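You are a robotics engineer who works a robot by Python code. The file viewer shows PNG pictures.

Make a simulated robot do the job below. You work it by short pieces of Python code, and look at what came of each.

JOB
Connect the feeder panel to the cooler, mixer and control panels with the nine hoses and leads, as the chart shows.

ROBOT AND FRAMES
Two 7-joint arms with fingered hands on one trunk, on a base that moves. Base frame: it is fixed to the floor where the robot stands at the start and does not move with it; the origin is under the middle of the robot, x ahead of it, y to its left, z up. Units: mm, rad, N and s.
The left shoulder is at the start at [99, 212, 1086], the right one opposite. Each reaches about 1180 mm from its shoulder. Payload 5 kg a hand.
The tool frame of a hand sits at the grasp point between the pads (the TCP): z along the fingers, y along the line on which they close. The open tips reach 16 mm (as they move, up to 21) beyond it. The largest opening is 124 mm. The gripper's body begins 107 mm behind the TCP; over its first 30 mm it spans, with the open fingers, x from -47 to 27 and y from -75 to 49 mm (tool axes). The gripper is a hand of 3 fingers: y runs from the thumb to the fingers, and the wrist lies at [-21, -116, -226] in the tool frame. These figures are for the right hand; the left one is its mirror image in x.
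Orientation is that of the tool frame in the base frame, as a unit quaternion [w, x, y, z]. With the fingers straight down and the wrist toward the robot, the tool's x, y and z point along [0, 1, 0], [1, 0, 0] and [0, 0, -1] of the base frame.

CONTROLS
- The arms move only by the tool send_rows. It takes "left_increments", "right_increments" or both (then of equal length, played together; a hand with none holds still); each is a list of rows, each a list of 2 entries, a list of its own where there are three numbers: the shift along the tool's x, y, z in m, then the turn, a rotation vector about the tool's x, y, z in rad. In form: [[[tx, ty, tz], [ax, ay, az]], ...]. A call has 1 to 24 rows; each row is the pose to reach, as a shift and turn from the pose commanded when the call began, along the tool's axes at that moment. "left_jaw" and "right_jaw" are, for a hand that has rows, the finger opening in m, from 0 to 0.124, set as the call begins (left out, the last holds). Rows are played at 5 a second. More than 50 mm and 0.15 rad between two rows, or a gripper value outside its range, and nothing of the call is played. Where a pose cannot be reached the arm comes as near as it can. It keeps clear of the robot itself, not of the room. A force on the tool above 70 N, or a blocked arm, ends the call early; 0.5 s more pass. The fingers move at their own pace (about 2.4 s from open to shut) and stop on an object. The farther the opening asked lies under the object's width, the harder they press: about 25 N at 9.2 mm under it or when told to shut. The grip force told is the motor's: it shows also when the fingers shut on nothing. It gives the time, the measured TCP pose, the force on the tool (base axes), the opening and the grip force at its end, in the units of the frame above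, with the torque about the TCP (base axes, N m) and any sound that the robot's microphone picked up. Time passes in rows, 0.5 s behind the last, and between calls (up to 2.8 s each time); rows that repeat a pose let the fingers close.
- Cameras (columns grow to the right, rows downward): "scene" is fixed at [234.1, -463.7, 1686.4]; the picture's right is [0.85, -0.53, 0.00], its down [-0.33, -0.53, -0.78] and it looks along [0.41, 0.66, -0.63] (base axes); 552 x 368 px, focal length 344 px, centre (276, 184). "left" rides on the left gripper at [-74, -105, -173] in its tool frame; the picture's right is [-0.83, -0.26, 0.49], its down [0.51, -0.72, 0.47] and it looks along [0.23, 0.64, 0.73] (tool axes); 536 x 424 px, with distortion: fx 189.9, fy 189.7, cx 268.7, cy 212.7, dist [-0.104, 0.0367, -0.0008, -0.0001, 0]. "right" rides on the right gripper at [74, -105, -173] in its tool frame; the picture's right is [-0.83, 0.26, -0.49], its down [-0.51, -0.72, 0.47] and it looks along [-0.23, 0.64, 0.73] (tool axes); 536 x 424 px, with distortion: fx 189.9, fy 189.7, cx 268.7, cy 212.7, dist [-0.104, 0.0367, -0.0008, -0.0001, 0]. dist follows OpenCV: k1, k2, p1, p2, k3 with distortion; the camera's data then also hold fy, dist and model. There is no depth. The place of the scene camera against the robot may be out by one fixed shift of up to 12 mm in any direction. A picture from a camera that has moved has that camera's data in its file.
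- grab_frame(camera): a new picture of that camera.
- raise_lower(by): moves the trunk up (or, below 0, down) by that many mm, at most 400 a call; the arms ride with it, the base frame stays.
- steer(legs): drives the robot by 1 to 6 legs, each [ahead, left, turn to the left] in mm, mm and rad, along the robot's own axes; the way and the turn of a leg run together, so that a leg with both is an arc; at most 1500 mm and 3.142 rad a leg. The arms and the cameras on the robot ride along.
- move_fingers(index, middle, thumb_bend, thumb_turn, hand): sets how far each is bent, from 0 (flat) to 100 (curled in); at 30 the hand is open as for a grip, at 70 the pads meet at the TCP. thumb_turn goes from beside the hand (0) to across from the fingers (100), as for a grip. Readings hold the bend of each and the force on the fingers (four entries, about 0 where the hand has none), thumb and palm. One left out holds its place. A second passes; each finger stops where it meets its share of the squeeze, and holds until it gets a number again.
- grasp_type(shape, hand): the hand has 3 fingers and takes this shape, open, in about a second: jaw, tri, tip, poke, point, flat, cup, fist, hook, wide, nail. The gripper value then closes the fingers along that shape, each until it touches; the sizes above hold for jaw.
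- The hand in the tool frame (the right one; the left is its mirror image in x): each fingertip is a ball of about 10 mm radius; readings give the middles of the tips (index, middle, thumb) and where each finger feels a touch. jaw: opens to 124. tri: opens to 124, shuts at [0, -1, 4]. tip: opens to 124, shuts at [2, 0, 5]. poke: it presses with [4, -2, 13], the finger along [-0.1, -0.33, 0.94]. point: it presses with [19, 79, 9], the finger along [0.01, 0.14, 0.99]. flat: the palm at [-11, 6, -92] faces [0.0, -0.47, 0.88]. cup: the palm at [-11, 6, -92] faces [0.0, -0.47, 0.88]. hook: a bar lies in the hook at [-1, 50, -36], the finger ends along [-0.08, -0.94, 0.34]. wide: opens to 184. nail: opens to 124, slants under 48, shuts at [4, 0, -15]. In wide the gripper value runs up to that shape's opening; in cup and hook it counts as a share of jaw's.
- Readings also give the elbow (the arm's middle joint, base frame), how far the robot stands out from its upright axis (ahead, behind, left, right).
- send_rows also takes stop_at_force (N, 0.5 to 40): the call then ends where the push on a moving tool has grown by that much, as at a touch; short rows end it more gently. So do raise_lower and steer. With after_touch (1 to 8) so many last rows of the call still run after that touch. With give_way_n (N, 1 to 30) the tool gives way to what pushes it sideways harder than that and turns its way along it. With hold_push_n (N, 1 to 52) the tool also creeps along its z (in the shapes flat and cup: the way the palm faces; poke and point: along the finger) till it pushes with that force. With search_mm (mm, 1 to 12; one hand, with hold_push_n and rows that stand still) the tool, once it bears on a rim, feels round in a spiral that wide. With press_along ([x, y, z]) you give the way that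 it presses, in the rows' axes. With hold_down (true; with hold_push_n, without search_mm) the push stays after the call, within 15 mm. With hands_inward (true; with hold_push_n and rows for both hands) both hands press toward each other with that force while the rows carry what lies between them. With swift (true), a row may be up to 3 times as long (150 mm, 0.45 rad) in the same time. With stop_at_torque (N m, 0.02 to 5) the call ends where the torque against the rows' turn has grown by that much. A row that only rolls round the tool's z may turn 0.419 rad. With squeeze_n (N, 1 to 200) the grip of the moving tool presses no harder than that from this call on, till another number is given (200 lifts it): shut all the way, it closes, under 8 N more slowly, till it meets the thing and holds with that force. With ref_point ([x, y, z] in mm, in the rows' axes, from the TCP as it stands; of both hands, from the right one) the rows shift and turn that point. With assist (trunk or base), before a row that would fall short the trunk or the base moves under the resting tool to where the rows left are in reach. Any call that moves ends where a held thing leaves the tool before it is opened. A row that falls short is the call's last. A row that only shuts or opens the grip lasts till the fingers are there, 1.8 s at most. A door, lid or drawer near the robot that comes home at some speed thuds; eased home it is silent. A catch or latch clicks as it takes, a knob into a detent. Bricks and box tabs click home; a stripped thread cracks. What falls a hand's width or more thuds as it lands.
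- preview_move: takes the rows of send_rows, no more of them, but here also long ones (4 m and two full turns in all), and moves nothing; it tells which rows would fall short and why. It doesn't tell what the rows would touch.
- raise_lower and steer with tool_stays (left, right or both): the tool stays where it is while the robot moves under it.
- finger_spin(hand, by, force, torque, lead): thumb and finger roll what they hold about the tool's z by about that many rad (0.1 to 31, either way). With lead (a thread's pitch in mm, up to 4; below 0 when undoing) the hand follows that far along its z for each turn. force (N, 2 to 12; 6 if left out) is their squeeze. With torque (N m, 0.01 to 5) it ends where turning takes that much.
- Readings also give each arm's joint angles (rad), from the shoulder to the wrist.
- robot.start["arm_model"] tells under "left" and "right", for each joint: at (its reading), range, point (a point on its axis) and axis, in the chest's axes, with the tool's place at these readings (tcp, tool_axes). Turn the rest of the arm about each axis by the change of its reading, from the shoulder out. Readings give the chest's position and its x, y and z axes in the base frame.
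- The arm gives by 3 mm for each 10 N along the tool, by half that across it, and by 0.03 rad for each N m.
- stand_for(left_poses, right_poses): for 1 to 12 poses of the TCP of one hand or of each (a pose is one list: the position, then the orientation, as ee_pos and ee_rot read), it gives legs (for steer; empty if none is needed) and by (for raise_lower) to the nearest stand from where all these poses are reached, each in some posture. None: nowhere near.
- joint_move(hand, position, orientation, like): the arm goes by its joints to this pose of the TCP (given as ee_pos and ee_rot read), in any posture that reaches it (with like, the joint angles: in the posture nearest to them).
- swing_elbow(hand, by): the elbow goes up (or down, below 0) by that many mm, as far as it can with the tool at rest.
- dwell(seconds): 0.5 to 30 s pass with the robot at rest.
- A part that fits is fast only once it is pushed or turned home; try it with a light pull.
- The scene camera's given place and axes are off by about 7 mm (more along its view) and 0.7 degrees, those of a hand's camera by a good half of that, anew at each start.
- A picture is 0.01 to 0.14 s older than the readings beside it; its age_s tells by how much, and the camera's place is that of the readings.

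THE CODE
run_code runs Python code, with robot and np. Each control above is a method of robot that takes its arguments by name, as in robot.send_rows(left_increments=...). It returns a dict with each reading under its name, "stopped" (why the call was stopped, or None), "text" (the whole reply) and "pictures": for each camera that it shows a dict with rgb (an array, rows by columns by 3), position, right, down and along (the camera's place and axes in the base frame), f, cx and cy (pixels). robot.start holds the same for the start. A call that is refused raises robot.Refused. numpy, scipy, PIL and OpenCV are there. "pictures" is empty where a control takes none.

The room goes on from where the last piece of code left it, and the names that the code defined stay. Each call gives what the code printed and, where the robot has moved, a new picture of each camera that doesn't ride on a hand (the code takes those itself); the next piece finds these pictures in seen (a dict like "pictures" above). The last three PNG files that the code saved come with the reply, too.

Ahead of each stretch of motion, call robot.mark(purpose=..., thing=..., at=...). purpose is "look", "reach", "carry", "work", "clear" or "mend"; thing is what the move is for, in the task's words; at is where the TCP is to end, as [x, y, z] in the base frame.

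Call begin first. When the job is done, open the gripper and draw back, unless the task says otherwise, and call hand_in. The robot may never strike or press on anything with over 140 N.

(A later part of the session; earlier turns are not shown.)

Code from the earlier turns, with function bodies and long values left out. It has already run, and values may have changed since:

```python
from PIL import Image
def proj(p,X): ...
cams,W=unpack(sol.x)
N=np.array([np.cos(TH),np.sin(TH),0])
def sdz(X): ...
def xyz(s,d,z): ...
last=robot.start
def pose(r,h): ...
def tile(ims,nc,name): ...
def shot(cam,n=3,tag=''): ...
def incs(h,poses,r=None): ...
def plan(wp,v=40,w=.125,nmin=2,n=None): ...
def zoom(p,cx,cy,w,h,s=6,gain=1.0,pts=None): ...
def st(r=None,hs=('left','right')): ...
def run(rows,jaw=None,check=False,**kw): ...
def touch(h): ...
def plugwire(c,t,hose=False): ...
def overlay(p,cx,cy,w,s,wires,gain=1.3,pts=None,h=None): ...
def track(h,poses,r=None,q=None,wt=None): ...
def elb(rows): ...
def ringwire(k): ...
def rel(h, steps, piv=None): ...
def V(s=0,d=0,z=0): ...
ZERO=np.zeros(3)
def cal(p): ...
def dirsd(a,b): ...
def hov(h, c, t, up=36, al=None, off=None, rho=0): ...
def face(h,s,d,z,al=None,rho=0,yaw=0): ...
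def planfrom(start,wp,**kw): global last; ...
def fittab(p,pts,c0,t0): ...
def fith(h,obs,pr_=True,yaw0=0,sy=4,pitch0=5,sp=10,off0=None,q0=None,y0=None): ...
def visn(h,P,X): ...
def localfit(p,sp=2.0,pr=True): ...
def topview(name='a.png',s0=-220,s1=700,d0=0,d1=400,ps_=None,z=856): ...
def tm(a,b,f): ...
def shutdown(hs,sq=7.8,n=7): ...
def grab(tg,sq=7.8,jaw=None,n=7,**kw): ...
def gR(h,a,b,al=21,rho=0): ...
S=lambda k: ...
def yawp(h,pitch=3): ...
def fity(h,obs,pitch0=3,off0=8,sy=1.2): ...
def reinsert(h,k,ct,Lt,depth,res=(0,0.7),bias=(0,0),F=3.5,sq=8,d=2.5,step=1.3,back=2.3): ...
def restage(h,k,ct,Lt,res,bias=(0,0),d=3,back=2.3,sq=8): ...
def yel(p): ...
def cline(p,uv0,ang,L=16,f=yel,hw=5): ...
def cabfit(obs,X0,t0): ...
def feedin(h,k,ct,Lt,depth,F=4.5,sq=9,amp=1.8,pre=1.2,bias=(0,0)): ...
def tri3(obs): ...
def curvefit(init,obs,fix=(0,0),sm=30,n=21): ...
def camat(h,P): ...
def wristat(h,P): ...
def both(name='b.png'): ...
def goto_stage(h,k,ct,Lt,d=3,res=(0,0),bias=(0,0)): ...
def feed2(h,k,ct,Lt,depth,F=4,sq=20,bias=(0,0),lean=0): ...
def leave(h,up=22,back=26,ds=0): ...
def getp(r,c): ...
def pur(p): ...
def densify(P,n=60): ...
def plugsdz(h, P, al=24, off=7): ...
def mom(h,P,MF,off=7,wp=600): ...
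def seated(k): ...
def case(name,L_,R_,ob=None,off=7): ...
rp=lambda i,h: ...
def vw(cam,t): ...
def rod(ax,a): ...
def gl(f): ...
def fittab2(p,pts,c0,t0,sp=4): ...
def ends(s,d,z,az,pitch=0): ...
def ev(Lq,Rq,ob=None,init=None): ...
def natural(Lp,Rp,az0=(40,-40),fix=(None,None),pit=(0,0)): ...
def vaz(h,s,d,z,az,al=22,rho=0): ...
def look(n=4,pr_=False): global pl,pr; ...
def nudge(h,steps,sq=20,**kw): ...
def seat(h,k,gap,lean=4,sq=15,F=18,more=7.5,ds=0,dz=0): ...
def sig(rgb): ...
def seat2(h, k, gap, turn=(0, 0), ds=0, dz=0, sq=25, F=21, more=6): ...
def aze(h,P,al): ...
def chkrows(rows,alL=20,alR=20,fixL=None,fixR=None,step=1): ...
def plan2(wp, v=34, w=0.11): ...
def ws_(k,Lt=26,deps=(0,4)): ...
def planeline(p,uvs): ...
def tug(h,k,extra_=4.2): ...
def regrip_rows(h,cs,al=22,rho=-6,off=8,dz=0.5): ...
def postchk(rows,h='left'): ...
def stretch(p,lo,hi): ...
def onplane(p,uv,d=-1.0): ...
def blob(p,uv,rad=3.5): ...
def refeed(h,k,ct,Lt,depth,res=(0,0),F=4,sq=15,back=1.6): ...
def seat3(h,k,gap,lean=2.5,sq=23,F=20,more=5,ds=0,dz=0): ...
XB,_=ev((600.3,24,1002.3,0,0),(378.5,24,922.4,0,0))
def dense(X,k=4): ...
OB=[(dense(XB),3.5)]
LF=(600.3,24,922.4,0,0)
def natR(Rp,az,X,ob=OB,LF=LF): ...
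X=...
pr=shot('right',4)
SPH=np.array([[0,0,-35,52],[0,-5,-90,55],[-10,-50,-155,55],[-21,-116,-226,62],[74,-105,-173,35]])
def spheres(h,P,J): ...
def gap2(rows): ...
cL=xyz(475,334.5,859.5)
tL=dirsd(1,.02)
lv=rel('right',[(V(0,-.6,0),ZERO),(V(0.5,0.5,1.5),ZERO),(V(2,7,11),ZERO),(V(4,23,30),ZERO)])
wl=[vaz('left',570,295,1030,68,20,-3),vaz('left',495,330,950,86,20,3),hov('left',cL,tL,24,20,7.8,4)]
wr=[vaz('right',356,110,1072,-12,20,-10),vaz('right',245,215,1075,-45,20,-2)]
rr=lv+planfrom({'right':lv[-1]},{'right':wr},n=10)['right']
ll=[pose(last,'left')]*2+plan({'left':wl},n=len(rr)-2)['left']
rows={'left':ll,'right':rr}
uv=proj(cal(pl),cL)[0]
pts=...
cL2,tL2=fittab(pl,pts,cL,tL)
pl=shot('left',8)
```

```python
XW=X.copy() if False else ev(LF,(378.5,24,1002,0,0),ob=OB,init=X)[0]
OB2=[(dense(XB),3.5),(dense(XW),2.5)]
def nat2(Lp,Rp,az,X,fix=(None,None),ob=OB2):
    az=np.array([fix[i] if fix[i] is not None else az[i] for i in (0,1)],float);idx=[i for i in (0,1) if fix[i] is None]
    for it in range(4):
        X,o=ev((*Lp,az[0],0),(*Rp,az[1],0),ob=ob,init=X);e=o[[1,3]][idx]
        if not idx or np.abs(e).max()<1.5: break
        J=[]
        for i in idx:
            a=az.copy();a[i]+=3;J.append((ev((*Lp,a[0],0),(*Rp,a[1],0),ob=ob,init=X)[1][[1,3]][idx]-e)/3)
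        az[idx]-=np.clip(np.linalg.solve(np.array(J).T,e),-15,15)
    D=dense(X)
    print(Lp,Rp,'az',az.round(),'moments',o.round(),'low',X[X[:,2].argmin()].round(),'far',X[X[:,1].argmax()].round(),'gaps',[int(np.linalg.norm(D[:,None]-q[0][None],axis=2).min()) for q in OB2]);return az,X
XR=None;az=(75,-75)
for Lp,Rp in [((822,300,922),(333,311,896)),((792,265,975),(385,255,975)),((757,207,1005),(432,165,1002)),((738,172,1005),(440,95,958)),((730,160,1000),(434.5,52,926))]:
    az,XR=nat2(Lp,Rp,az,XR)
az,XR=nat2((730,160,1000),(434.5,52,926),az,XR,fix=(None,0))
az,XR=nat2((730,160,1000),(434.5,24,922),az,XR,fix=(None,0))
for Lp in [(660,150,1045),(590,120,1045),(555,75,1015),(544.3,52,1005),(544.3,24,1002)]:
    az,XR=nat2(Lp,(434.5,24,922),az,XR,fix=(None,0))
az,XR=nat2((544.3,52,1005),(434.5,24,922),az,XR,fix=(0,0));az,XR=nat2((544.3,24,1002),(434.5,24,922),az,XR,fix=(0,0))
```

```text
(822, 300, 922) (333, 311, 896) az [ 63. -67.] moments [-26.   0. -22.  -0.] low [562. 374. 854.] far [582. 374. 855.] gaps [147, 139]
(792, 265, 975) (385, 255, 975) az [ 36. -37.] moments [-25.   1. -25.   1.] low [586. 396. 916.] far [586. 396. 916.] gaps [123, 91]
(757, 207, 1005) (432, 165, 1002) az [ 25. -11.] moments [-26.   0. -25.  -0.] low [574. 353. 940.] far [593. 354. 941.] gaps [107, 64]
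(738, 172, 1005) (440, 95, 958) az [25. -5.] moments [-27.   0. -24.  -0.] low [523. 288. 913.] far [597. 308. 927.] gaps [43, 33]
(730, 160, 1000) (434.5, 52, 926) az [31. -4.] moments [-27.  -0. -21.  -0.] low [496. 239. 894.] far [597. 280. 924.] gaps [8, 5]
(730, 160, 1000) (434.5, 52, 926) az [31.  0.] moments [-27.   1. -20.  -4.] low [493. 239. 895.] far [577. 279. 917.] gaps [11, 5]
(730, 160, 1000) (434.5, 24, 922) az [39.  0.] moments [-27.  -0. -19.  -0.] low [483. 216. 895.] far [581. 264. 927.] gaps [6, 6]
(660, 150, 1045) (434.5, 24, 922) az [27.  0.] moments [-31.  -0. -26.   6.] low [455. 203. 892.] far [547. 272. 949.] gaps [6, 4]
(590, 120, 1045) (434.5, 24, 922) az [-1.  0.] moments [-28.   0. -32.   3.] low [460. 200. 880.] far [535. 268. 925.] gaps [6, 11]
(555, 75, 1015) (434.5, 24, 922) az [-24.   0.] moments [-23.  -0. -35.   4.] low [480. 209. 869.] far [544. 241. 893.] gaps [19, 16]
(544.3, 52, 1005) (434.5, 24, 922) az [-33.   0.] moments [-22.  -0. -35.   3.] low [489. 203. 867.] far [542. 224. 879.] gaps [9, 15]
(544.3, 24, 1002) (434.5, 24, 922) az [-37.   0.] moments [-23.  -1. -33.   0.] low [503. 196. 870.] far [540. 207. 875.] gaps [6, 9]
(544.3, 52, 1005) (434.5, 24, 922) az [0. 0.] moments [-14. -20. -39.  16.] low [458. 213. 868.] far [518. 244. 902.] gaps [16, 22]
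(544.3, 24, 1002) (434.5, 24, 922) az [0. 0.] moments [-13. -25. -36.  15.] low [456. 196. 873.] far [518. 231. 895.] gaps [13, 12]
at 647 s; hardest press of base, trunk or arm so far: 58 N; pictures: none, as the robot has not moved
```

```python
wl=[vaz('left',490,333,878,91,21,4),vaz('left',600,327,890,88,22,4),vaz('left',730,317,891,86,22,4),vaz('left',845,308,891,86,21,4)]
cR=xyz(311,326,859.5);tR=dirsd(-1,0.0)
wr=[vaz('right',248,220,1073,-48,20,-2),vaz('right',262,258,1052,-62,20,0),vaz('right',298,305,985,-80,20,3),hov('right',cR,tR,38,20,7.8,4)]
rows=plan2({'left':wl,'right':wr},v=33,w=.11)
elb(rows);postchk(rows);gap2(rows)
print([track('right',[rows['right'][-1],hov('right',cR,tR,0,20,7.8,4)],q=track('right',rows['right'])[-1][0])[1][0].round(2)])
print(robot.preview_move(left_increments=incs('left',rows['left'][:24]),right_increments=incs('right',rows['right'][:24]))['text'][:500])
```

```text
left 14 rows; elbow min z [795. 687. 989.] end [ 908.  848. 1221.] margin 0.23
right 14 rows; elbow min z [ -74.  418. 1127.] end [ -74.  418. 1127.] margin 0.09
min distance to post axis (joints 5-7, camera, housing) [555. 403. 367. 387. 354.]
gap between arms [122, 122, 126, 133, 141, 148, 157, 164, 168, 176, 188, 204, 217, 223]
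[array([ 1.8 ,  0.24, -1.7 ,  1.93,  0.58, -1.88,  1.53])]
every row is in reach
left fingertips at the last pose, as now bent (base frame): [[434.0, 808.0, 888.0], [412.0, 806.0, 944.0], [402.0, 809.0, 889.0]]
right fingertips at the last pose, as now bent (base frame): [[477.0, 285.0, 900.0], [450.0, 280.0, 944.0], [435.0, 279.0, 899.0]]
at 647 s; hardest press of base, trunk or arm so far: 58 N; pictures: scene
```

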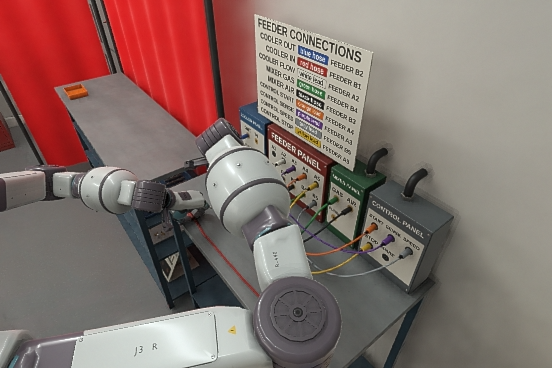

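```python
for s_c in (200,240,280,311):
    for az_ in (-87,-92):
        t_=dirsd(np.sin(np.radians(az_)),-np.cos(np.radians(az_)));c_=xyz(s_c,326,859.5)
        w_=plan({'right':[vaz('right',250,255,1052,-62,20,0),vaz('right',s_c-5,305,985,-80,20,3),hov('right',c_,t_,0,20,7.8,4)]})['right'];o=track('right',w_)
        print(s_c,az_,o[-1][0].round(2),sdz(o[-1][1][3]).round(),robot.preview_move(right_increments=incs('right',w_))['text'][:60].replace('\n',' '))
```

```text
200 -87 [ 1.79  0.5  -1.7   2.11  0.51 -1.79  1.44] [-191.  459. 1113.] every row is in reach right fingertips at the last pose, as 
200 -92 [ 1.78  0.47 -1.69  2.09  0.54 -1.85  1.5 ] [-180.  455. 1109.] every row is in reach right fingertips at the last pose, as 
240 -87 [ 1.8   0.41 -1.7   2.06  0.53 -1.82  1.46] [-151.  443. 1111.] every row is in reach right fingertips at the last pose, as 
240 -92 [ 1.79  0.39 -1.69  2.03  0.56 -1.88  1.52] [-140.  440. 1107.] right hand would fall short: row 8, 9, 10 (row 8: the arm wo
280 -87 [ 1.8   0.32 -1.7   2.    0.55 -1.84  1.48] [-110.  431. 1110.] right hand would fall short: row 7, 8, 9, 10 (row 7: the arm
280 -92 [ 1.79  0.3  -1.69  1.97  0.58 -1.9   1.54] [-100.  429. 1106.] right hand would fall short: row 7, 8, 9, 10 (row 7: the arm
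311 -87 [ 1.8   0.25 -1.7   1.95  0.57 -1.85  1.5 ] [ -79.  424. 1109.] right hand would fall short: row 7, 8, 9, 10 (row 7: the arm
311 -92 [ 1.79  0.23 -1.69  1.92  0.59 -1.91  1.55] [ -69.  423. 1105.] right hand would fall short: row 7, 8, 9, 10 (row 7: the arm
at 647 s; hardest press of base, trunk or arm so far: 58 N; pictures: scene
```

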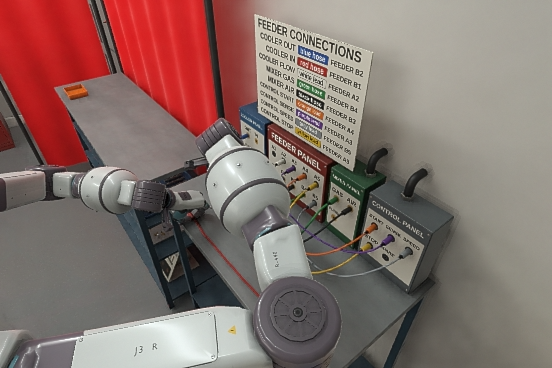

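```python
wl=[vaz('left',490,334,878,91,21,4),vaz('left',600,334,890,91,22,4),vaz('left',720,334,891,91,22,4),vaz('left',835,334,891,91,21,4)]
cR=xyz(301,330,859.5);tR=dirsd(-1,-0.035)
wr=[vaz('right',248,220,1073,-48,20,-2),vaz('right',260,260,1052,-62,20,0),vaz('right',290,308,985,-79,20,3),hov('right',cR,tR,36,20,7.8,4)]
rows=plan2({'left':wl,'right':wr},v=33,w=.11)
elb(rows);gap2(rows)
ex=[hov('right',cR,dirsd(-1,.04),u,20,7.8,4) for u in (20,0)]
print(robot.preview_move(left_increments=incs('left',rows['left']+[rows['left'][-1]]*2),right_increments=incs('right',rows['right']+ex))['text'][:500])
```

```text
left 14 rows; elbow min z [795. 687. 989.] end [ 908.  857. 1240.] margin 0.23
right 14 rows; elbow min z [ -88.  421. 1127.] end [ -88.  421. 1127.] margin 0.11
gap between arms [122, 122, 125, 130, 137, 143, 150, 158, 161, 169, 181, 197, 210, 217]
every row is in reach
left fingertips at the last pose, as now bent (base frame): [[409.0, 797.0, 888.0], [387.0, 793.0, 944.0], [378.0, 795.0, 889.0]]
right fingertips at the last pose, as now bent (base frame): [[475.0, 274.0, 862.0], [448.0, 269.0, 906.0], [433.0, 270.0, 861.0]]
at 647 s; hardest press of base, trunk or arm so far: 58 N; pictures: scene
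```

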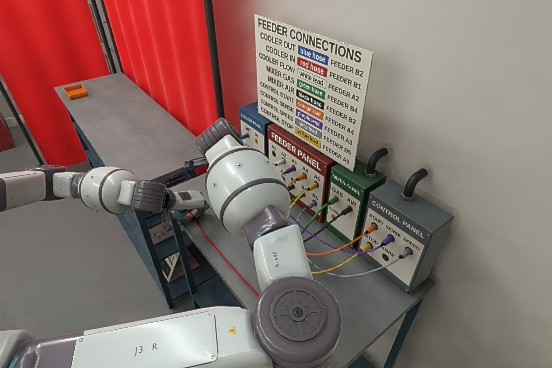

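```python
robot.mark(purpose='carry',thing='red hose, drawn toward its sockets',at=list(rows['left'][-1][0].round(1)))
r=run(rows,jaw={'left':0,'right':22},squeeze_n=13);st();touch('left');look(3)
pr=shot('right',8);localfit(pr,pr=True)
uv=proj(cal(pr),cR)[0];print(uv)
tile([overlay(pr,250,258,60,15,plugwire(cR,tR,True),1.6),zoom(pl,257,248,44,44,20,1.5)],2,'f.png')
Image.fromarray(np.hstack([pl['rgb'],pr['rgb']]).astype(np.uint8)).resize((1930,763),Image.LANCZOS).save('b.png')
```

```text
t 650.3 stopped: None
left pinch [834.9 337.2 887.5] F(s,d,z) [-0.3 -0.8  0.2] gap 8.1 grip 5.7 tips [-6.1, 12.8, -14.3] [-3.5, -17.5, -15.9] ff [4.9, 0.0, 0.0, 0.0, 5.1, 0.1] elbow [ 910.  857. 1238.] q [0.845, 1.621, -0.724, 1.979, 0.653, -0.806, 0.768]
right pinch [306.5 329.5 898.4] F(s,d,z) [ 0.1 -0.  -0.7] gap 22.5 grip 0.1 tips [4.2, 20.9, -15.3] [2.2, -21.2, -16.6] ff [0.1, 0.0, 0.0, 0.0, 0.1, 0.0] elbow [ -87.  420. 1136.] q [1.859, 0.276, -1.686, 1.995, 0.632, -1.88, 1.506]
['left_touch: [[-5.1, 6.1, -13.2], -, [-3.8, -9.0, -14.5]]']
left no sockets
left 0 sockets; pinch pic [834.1 336.7 889.1] read [834.9 337.2 887.5]
right 7 sockets; pinch pic [305.8 328.6 898.1] read [306.5 329.5 898.4]
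right dv [ 0.16 -0.37  0.04  0.33 -0.59  0.93] cost 0.5 {'A1': (1.0, [0.0, -0.0]), 'B1': (1.0, [-0.0, 0.0]), 'HEAT': (np.float64(1.0), [0.0, -0.0]), 'A2': (np.float64(0.5), [-0.2, -0.0]), 'A3': (1, [-0.0, 0.0]), 'B3': (np.float64(0.7), [0.1, -0.0]), 'B4': (np.float64(0.6), [-0.0, 0.1])}
[248.94 258.29]
at 650 s; hardest press of base, trunk or arm so far: 58 N; pictures: scene, f.png, b.png
```

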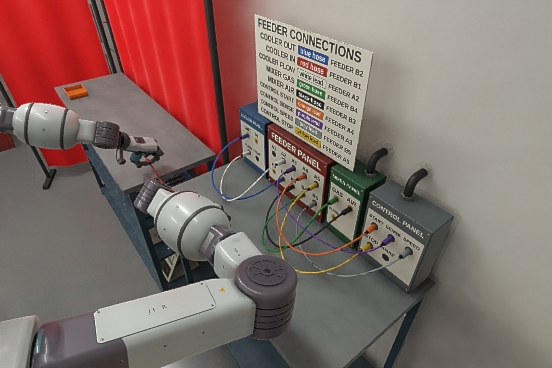

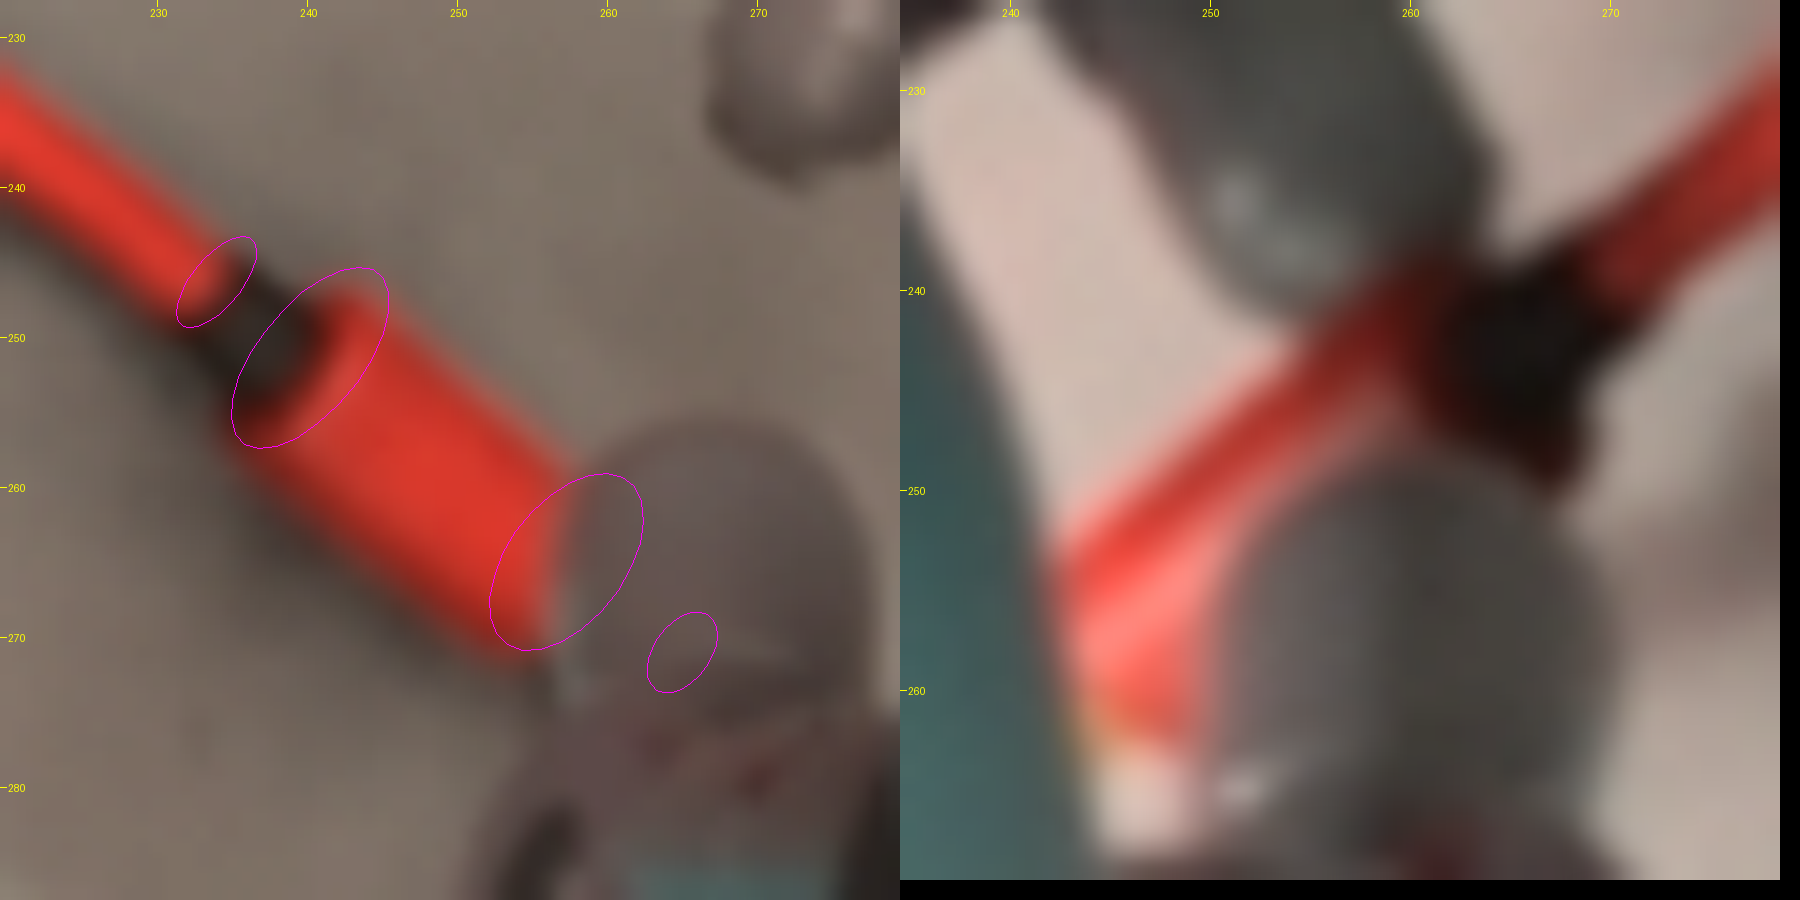

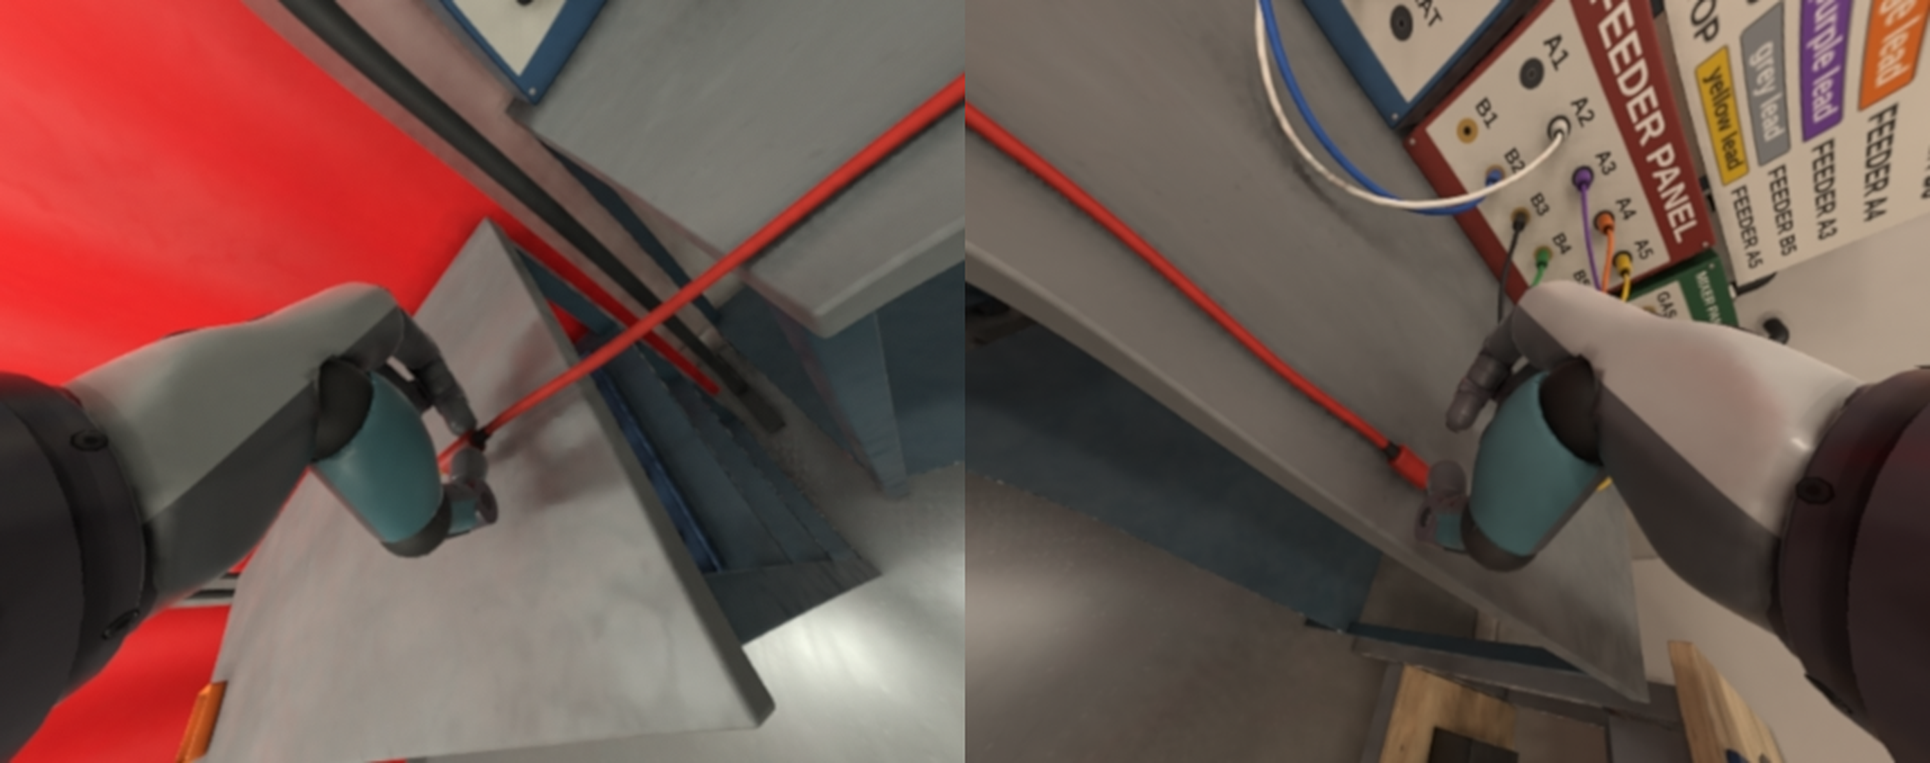

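```python
pts=[('edge',(246.2,248.7)),('edge',(256.5,257.2)),('edge',(236.2,260.2)),('edge',(250.8,271.6)),('R',(242.2,246.3)),('R',(233.8,256.2)),(-25,(232.8,246.4)),('axis',(223.5,238.8))]
cR2,tR2=fittab(pr,pts,cR,tR)
assert np.linalg.norm(cR2-cR)<5 and tR2@tR>.99
cR3=cR2+0.6*tR2
robot.mark(purpose='reach',thing='red hose, right plug',at=list(hov('right',cR3,tR2,0,20,7.8,4)[0].round(1)))
ok=grab({'right':(cR3,tR2)},off=7.8)
pr=shot('right',8);localfit(pr,pr=False);pl=shot('left',3);touch('left');st(hs=['left'])
tile([overlay(pr,270,248,44,18,plugwire(cR2,tR2,True),1.9),zoom(pl,257,248,44,44,18,1.5)],2,'f.png')
```

```text
table fit centre [303.47 332.45 859.5 ] dir(s,d) -0.9999996732640294 0.0008083760474360171 cost 8.9 [ 0.5  1.8  2.   1.1  1.5  1.3 -2.1 -0.7  0.1  0.1  0.1 -0.1]
right shift [4.7 2.  0. ] turn 2.4
>> stopped in row 8 (right hand): the force on the tool changed by as much as was asked; the commanded pose now lies on the row's line, as far along as the tool got
t 652.7 stopped: stopped in row 8 (right hand): the force on the tool changed by as much as was asked; the commanded pose now lies on the row's line, as far along as the tool got
right pinch [311.7 331.1 862.9] F(s,d,z) [ 0.4 -0.4  0.5] gap 22.8 grip 0.2 tips [4.2, 20.9, -15.3] [2.8, -20.4, -17.2] ff [0.1, 0.1, 0.0, 0.0, 0.4, 0.0] elbow [ -73.  418. 1133.] q [1.859, 0.244, -1.765, 1.951, 0.637, -1.85, 1.593]
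t 654.6 stopped: None
right pinch [312.3 332.7 861.5] F(s,d,z) [-0.3 -0.8  4.4] gap 10.5 grip 8.2 tips [5.7, 14.4, -14.8] [2.7, -17.4, -16.7] ff [7.4, 0.1, 0.0, 0.0, 4.9, 0.1] elbow [ -74.  421. 1133.] q [1.855, 0.243, -1.763, 1.948, 0.637, -1.855, 1.599]
['right_touch: [[7.8, 6.8, -11.2], -, [3.5, -8.0, -15.9]]']
['left_touch: [[-4.7, 6.1, -13.3], -, [-3.3, -9.0, -13.9]]']
t 654.6 stopped: None
left pinch [834.9 337.  887.4] F(s,d,z) [ 0.3 -0.8  0.4] gap 8.1 grip 5.9 tips [-6.1, 12.8, -14.3] [-3.5, -17.5, -15.9] ff [4.9, 0.0, 0.0, 0.1, 5.1, 0.0] elbow [ 909.  855. 1242.] q [0.845, 1.618, -0.724, 1.977, 0.649, -0.808, 0.77]
at 655 s; hardest press of base, trunk or arm so far: 58 N; pictures: scene, f.png
```

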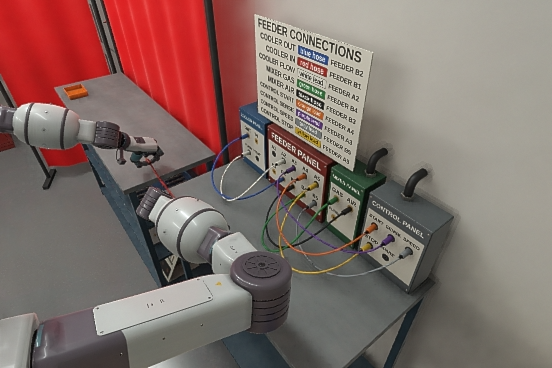

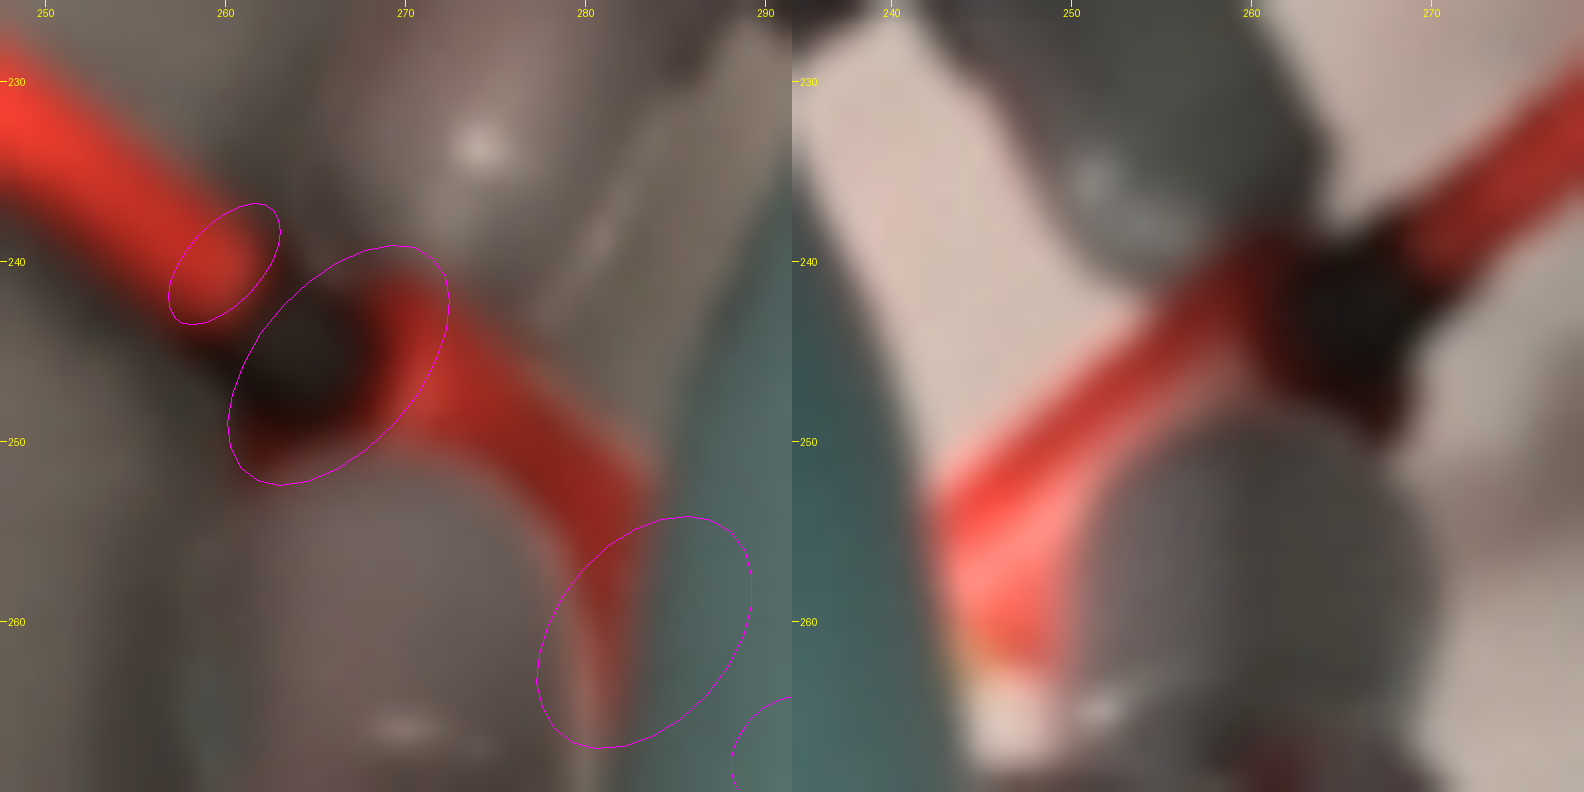

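```python
FS=np.array([[3,-17,-16,10],[5,-38,-25,11],[5,-52,-55,17],[0,-48,-90,20],[6,14,-14,10],[8,38,-22,11],[8,55,-55,13],[-17,28,-33,11],[-17,52,-58,13],[0,0,-100,45]])
def fclear(h,rr,obs):
    m=np.array([1 if h=='right' else -1,1,1]);g=[]
    for p,R in rr:
        C=sdz(p+(FS[:,:3]*m)@R.T);g.append(min((np.linalg.norm(C[:,None]-Q[None],axis=2).min(1)-FS[:,3]-r_).min() for Q,r_ in obs))
    print(h,'finger clearance',np.round(g).astype(int).tolist())
def plugpts(k): s,_,z=S(k);return np.array([[s,d_,z] for d_ in range(4,30,3)])
OB3=OB2+[(np.vstack([plugpts(k) for k in ('A2','B2','OUT','FLOW')]),8)]
wl=[vaz('left',830,330,902,79,21,4),vaz('left',820,315,926,64,21,3),vaz('left',795,272,978,39,21,0),vaz('left',760,210,1006,27,21,-4),vaz('left',740,174,1006,27,21,-7),vaz('left',732,162,1000,33,21,-8)]
wr=[vaz('right',316,328,878,-79,20,4),vaz('right',329,316,902,-66,20,2),vaz('right',385,258,982,-39,20,-8),vaz('right',440,168,1006,-13,20,-21),vaz('right',450,98,962,-4,20,-28),face('right',435.5,52,927,20,-28)]
rows=plan2({'left':wl,'right':wr},v=30,w=.10)
elb(rows);postchk(rows);gap2(rows);fclear('right',rows['right']+[face('right',434.5,24,924,20,-28)],OB3)
X_=None
for i in range(0,len(rows['left']),2):
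    a_=aze('left',rows['left'][i],20);b_=aze('right',rows['right'][i],20);X_,o=ev(a_,b_,ob=OB2,init=X_ if i>4 else None);print(i,np.round(a_[:4]),np.round(b_[:4]),o.round(),'low',X_[X_[:,2].argmin()].round())
print(robot.preview_move(left_increments=incs('left',rows['left'][:24]),right_increments=incs('right',rows['right'][:24]))['text'][:500])
```

```text
left 22 rows; elbow min z [ 837.  672. 1095.] end [ 837.  672. 1095.] margin 0.54
right 22 rows; elbow min z [ -77.  419. 1136.] end [ 128.  419. 1202.] margin 0.17
min distance to post axis (joints 5-7, camera, housing) [501. 216. 185. 270. 147.]
gap between arms [215, 226, 243, 261, 277, 290, 301, 310, 300, 284, 268, 251, 234, 216, 198, 181, 165, 156, 155, 157, 159, 161]
right finger clearance [110, 106, 100, 94, 87, 78, 69, 65, 60, 55, 52, 52, 52, 50, 51, 46, 40, 29, 22, 17, 13, 14, 14]
0 [835. 336. 889.  90.] [312. 332. 862. -89.] [-14.  -5.  -5.   5.] low [555. 351. 853.]
2 [831. 330. 900.  80.] [316. 328. 875. -80.] [-17.  -5. -12.   5.] low [555. 368. 853.]
4 [824. 320. 916.  69.] [324. 320. 892. -71.] [-23.   0. -20.   0.] low [557. 375. 853.]
6 [815. 305. 936.  59.] [341. 302. 918. -60.] [-26.  -1. -24.   1.] low [560. 388. 867.]
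8 [805. 289. 955.  49.] [362. 281. 948. -50.] [-25.  -2. -25.   3.] low [583. 396. 889.]
10 [795. 270. 973.  41.] [383. 255. 973. -40.] [-25.  -2. -25.   4.] low [585. 395. 909.]
12 [783. 249. 986.  35.] [404. 225. 989. -30.] [-25.  -2. -26.   4.] low [584. 385. 922.]
14 [769. 225. 997.  30.] [425. 190. 997. -20.] [-26.  -3. -26.   4.] low [581. 368. 929.]
16 [ 754.  198. 1004.   27.] [442. 145. 989. -10.] [-26.  -4. -26.   3.] low [554. 336. 928.]
18 [ 741.  176. 1003.   28.] [445.  97. 959.  -4.] [-27.  -3. -25.   2.] low [525. 290. 911.]
20 [734. 164. 999.  32.] [438.  59. 931.  -1.] [-27.   0. -23.  -2.] low [496. 245. 895.]
every row is in reach
left fingertips at the last pose, as now bent (base frame): [[585.0, 699.0, 996.0], [579.0, 703.0, 1058.0], [569.0, 723.0, 1003.0]]
right fingertips at the last pose, as now bent (base frame): [[713.0, 443.0, 917.0], [711.0, 454.0, 976.0], [718.0, 418.0, 934.0]]
at 655 s; hardest press of base, trunk or arm so far: 58 N; pictures: scene
```

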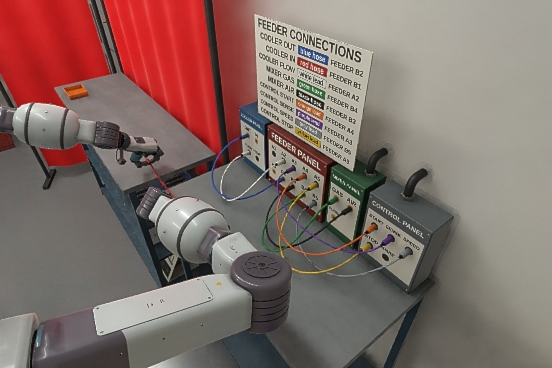

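```python
wl[0]=vaz('left',830,326,903,79,21,4);wl[1]=vaz('left',820,304,929,64,21,3);wl[2]=vaz('left',795,264,979,39,21,0)
wr[0]=vaz('right',316,324,879,-79,20,4);wr[1]=vaz('right',329,304,905,-66,20,2);wr[2]=vaz('right',385,250,984,-39,20,-8)
rows=plan2({'left':wl,'right':wr},v=30,w=.10);fclear('right',rows['right'],OB3)
assert robot.preview_move(left_increments=incs('left',rows['left'][:24]),right_increments=incs('right',rows['right'][:24]))['text'].startswith('every row')
robot.mark(purpose='carry',thing='red hose to B1 and COOLER IN',at=list(rows['right'][-1][0].round(1)))
r=run(rows,jaw={'left':0,'right':0},squeeze_n=13);st();touch('left');touch('right');look(3)
pr=shot('right',12);localfit(pr,pr=True);pl=shot('left',10);localfit(pl,pr=True)
uv=proj(cal(pl),W['B1']-25*N)[0];print(uv)
tile([overlay(pr,270,250,44,20,ringwire('B1'),1.8),overlay(pl,*uv,44,20,ringwire('B1'),1.3)],2,'f.png')
Image.fromarray(np.hstack([pl['rgb'],pr['rgb']]).astype(np.uint8)).resize((1930,763),Image.LANCZOS).save('b.png')
```

```text
right finger clearance [110, 105, 97, 89, 80, 70, 62, 58, 54, 49, 48, 50, 50, 49, 51, 46, 40, 29, 22, 17, 13, 14]
t 659.6 stopped: None
left pinch [ 732.8  163.3 1000.5] F(s,d,z) [ 0.6 -0.1  0. ] gap 7.7 grip 6.2 tips [-6.1, 12.8, -14.3] [-3.5, -17.5, -15.9] ff [5.4, 0.0, 0.1, 0.0, 5.5, 0.0] elbow [ 837.  677. 1097.] q [1.36, 1.061, -0.595, 1.506, 1.358, -1.292, -0.913]
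right pinch [438.2  53.1 924.4] F(s,d,z) [-0.3  0.2 -0.4] gap 8.0 grip 5.7 tips [6.5, 12.7, -13.8] [3.1, -16.3, -16.2] ff [7.5, 0.1, 0.0, 0.1, 7.4, 0.1] elbow [ 129.  420. 1193.] q [1.963, -0.183, -1.59, 0.653, 1.429, -1.182, -0.901]
['left_touch: [[-5.3, 5.6, -12.7], -, [-3.7, -9.4, -12.4]]']
['right_touch: [[6.2, 6.2, -13.0], -, [4.6, -7.8, -14.8]]']
left 1 sockets; pinch pic [ 732.2  161.5 1000.6] read [ 732.8  163.3 1000.5]
right 5 sockets; pinch pic [437.9  51.7 923.8] read [438.2  53.1 924.4]
right dv [ 1.62  0.43 -0.16 -0.2   0.41  0.12] cost 0.9 {'A1': (1.0, [0.0, 0.1]), 'A2': (np.float64(0.7), [0.0, -0.2]), 'B2': (np.float64(0.5), [-0.0, -0.1]), 'B3': (np.float64(0.8), [0.1, -0.2]), 'B4': (np.float64(0.4), [-0.2, 0.3])}
left dv [-0.02 -0.25 -0.1   0.19 -0.04  0.05] cost 0.0 {'IN': (1.0, [-0.0, -0.0])}
[246.96 110.48]
at 660 s; hardest press of base, trunk or arm so far: 58 N; pictures: scene, f.png, b.png
```

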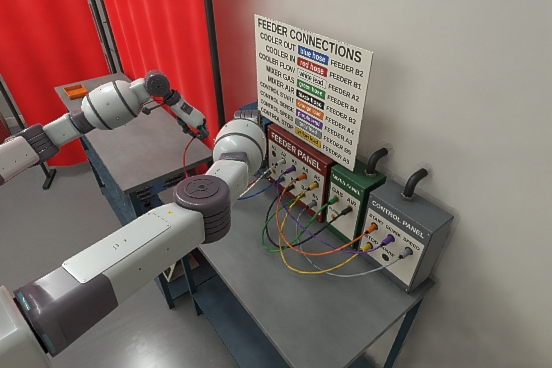

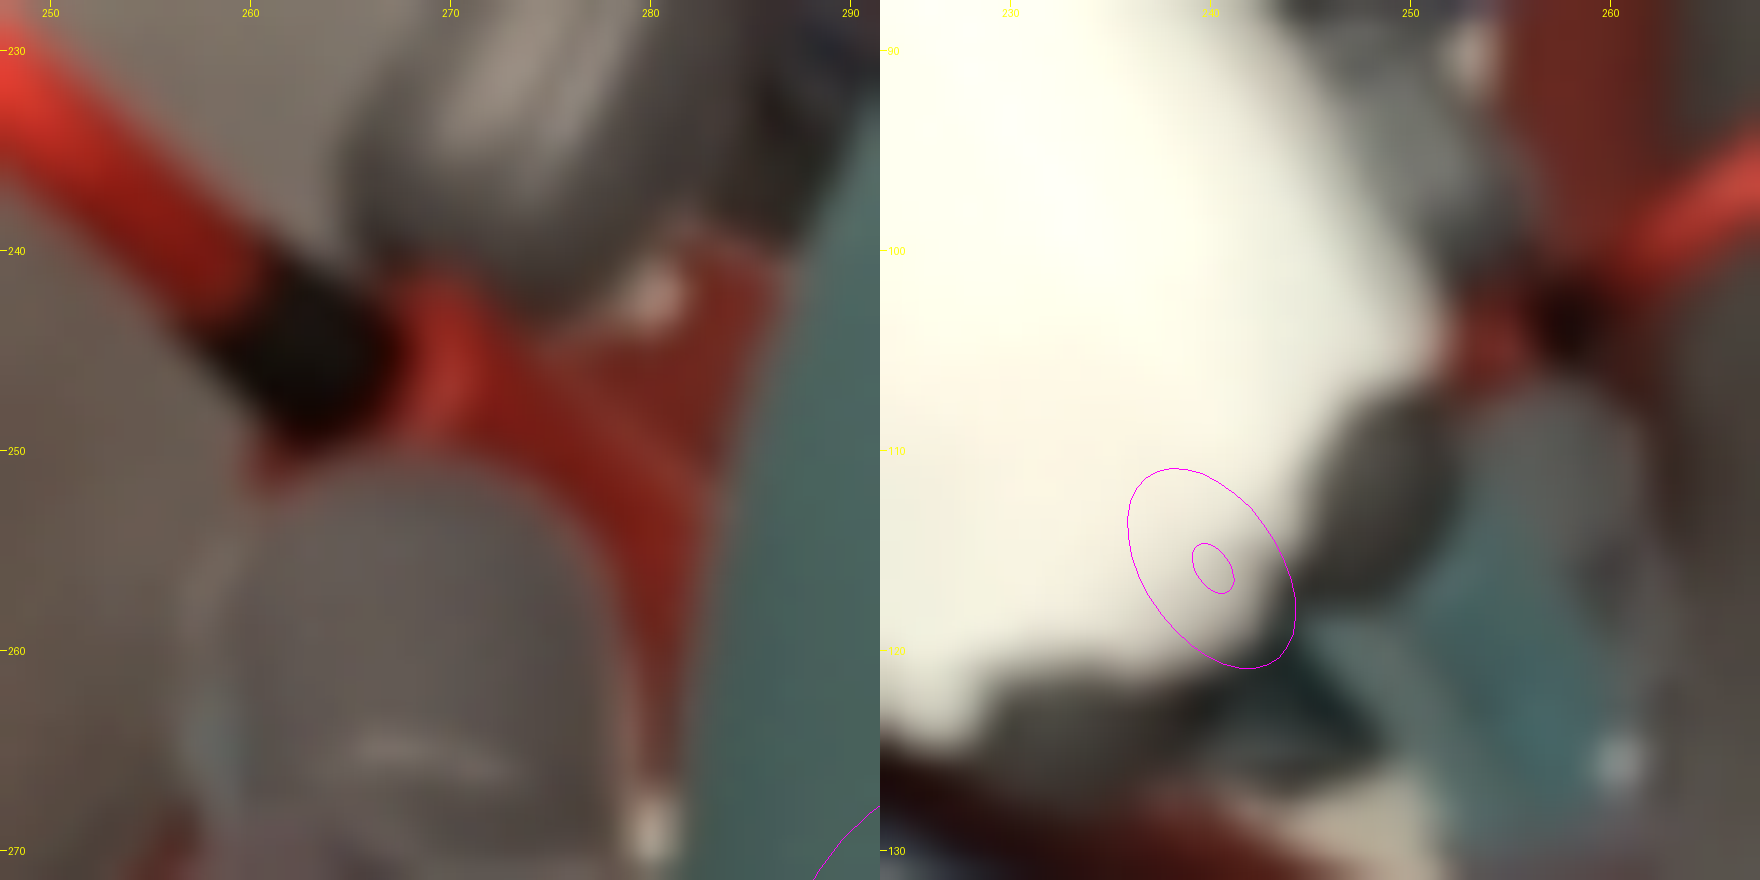

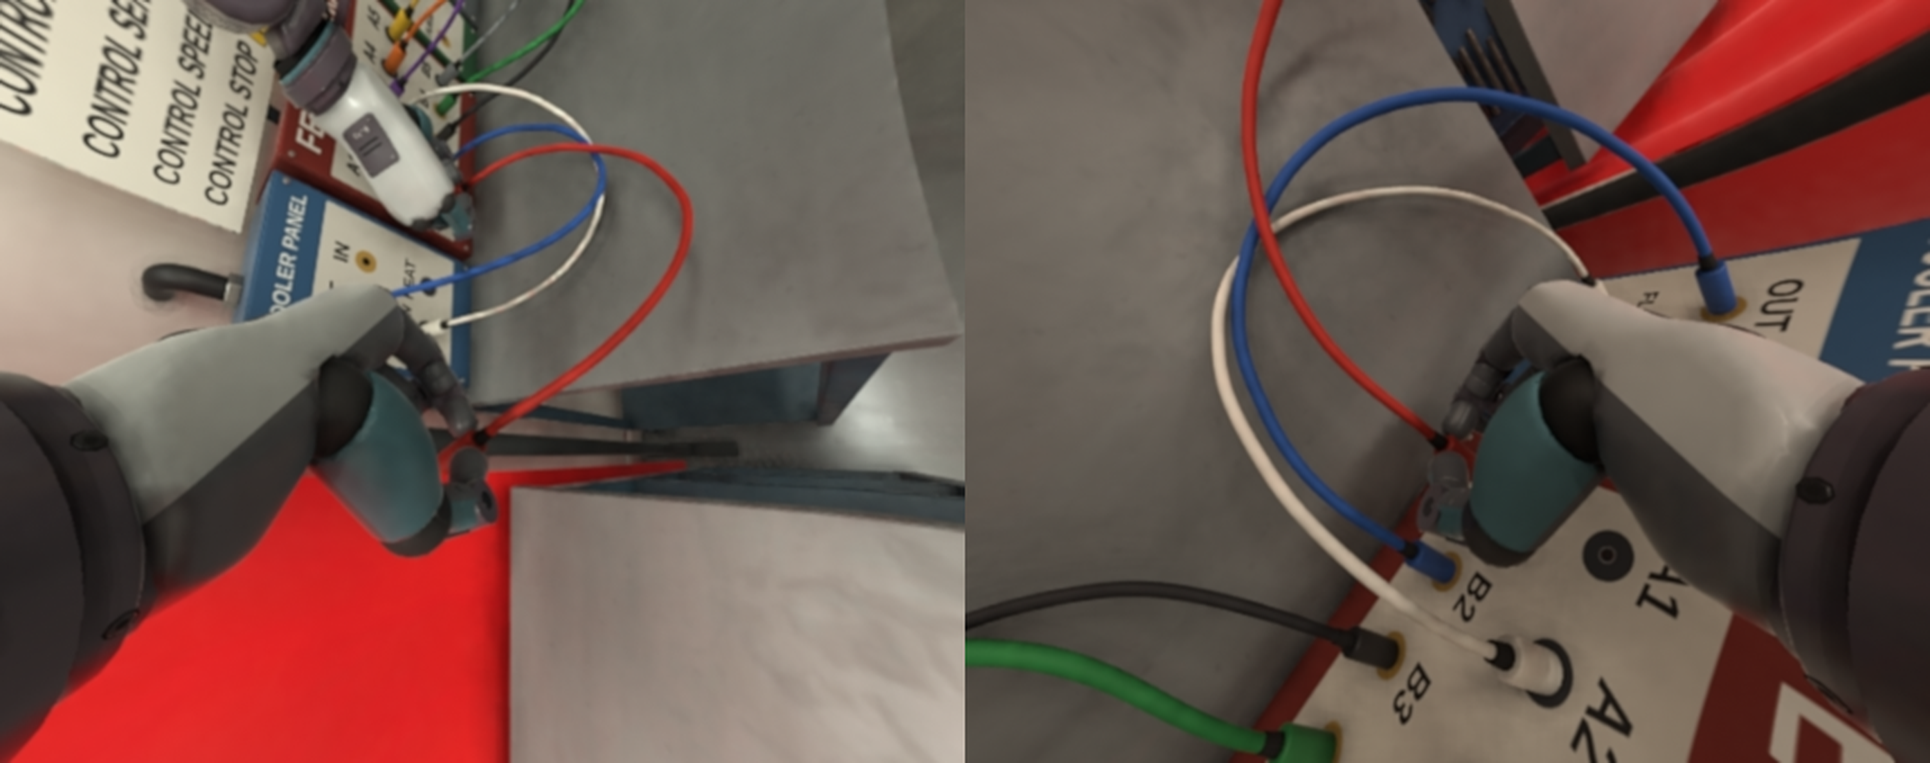

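```python
ptsR=[('edge',(274.9,244.7)),('edge',(282,251.0)),('R',(259.4,250.5)),('F',(280.25,267.0)),(-25,(258.4,241.5))]
ptsL=[(-19,(257.8,103.6))]
ct=fith('right',[(pr,ptsR)],yaw0=2.4,sy=1.3,pitch0=1,sp=3.5,off0=9.5)
ct=fith('right',[(pr,ptsR),(pl,ptsL)],yaw0=2.4,sy=1.3,pitch0=1,sp=3.5,off0=9.5)
print(sdz(ct[0]+31*ct[1]))
def chan(p,f):
    q=dict(p);a=p['rgb'].astype(float);g=f(a);q['rgb']=np.repeat(np.clip(g,0,255)[...,None],3,2);return q
g_=chan(pr,lambda a:(a[...,1]-10)*4);r_=chan(pr,lambda a:(a[...,0]-30)*3.5)
tile([overlay(pr,272,253,40,16,plugwire(*ct,True),1.8),overlay(g_,272,253,40,16,plugwire(*ct,True),1),overlay(r_,272,253,40,16,plugwire(*ct,True),1)],3,'f.png')
```

```text
right pitch,yaw,off,dy,dz [ 1.95  0.97  9.48 -1.08 -1.91] bias [-0.09  0.24] cost 9.2 
  tip(27) [437.63  15.13 921.85] +- [0.65 0.79 1.27] dir(s,z) deg [1.97 1.3 ] tool c,t [-3.24 -1.72 -9.07] [-0.95  0.02  0.31]
right pitch,yaw,off,dy,dz [ 1.99  0.9   9.85 -0.89 -2.1 ] bias [-0.19  0.2  -0.3   0.29] cost 9.9 
  tip(27) [437.69  14.75 921.65] +- [0.64 0.69 1.26] dir(s,z) deg [1.92 1.37] tool c,t [-3.53 -1.53 -8.79] [-0.95  0.02  0.31]
[437.83  10.76 921.75]
Traceback (most recent call last):
  File "code395", line 9, in <module>
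    tile([overlay(pr,272,253,40,16,plugwire(*ct,True),1.8),overlay(g_,272,253,40,16,plugwire(*ct,True),1),overlay(r_,272,253,40,16,plugwire(*ct,True),1)],3,'f.png')
                                                           ~~~~~~~^^^^^^^^^^^^^^^^^^^^^^^^^^^^^^^^^^^^^^^
  File "code23", line 8, in overlay
    h=h or w;x0=max(0,int(cx-w/2));y0=max(0,int(cy-h/2));im=zoom(p,x0+w/2,y0+h/2,w,h,s,gain,pts);d=ImageDraw.Draw(im);q=cal(p)
                                                            ~~~~^^^^^^^^^^^^^^^^^^^^^^^^^^^^^^^^
  File "code16", line 4, in zoom
    x0=int(cx-w/2);y0=int(cy-h/2);crop(p,max(0,x0),max(0,y0),min(p['rgb'].shape[1],x0+w),min(p['rgb'].shape[0],y0+h),'/tmp/z.bmp',s=s,gain=gain,pts=pts);return Image.open('/tmp/z.bmp').copy()
                                  ~~~~^^^^^^^^^^^^^^^^^^^^^^^^^^^^^^^^^^^^^^^^^^^^^^^^^^^^^^^^^^^^^^^^^^^^^^^^^^^^^^^^^^^^^^^^^^^^^^^^^^^^^^^^^^^^^^^^^^
  File "code2", line 10, in crop
    im=Image.fromarray(a).resize(((x1-x0)*s,(y1-y0)*s),Image.BICUBIC)
       ~~~~~~~~~~~~~~~^^^
TypeError: Cannot handle this data type: (1, 1, 3), <f8
at 660 s; hardest press of base, trunk or arm so far: 58 N; pictures: none, as the robot has not moved
```

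```python
def chan(p,f):
    q=dict(p);a=p['rgb'].astype(float);g=f(a);q['rgb']=np.repeat(np.clip(g,0,255)[...,None],3,2).astype(np.uint8);return q
g_=chan(pr,lambda a:(a[...,1]-10)*4);r_=chan(pr,lambda a:(a[...,0]-30)*3.5)
pB=vw('right',598.6)[-1];gB=chan(pB,lambda a:(a[...,1]-10)*4)
tile([overlay(pr,272,253,40,16,plugwire(*ct,True),1.8),overlay(g_,272,253,40,16,plugwire(*ct,True),1),overlay(r_,272,253,40,16,plugwire(*ct,True),1),zoom(pB,272,253,40,40,16,1.8),zoom(gB,272,253,40,40,16,1),zoom(g_,272,253,40,40,16,1)],3,'f.png')
```

```text
at 660 s; hardest press of base, trunk or arm so far: 58 N; pictures: f.png
```

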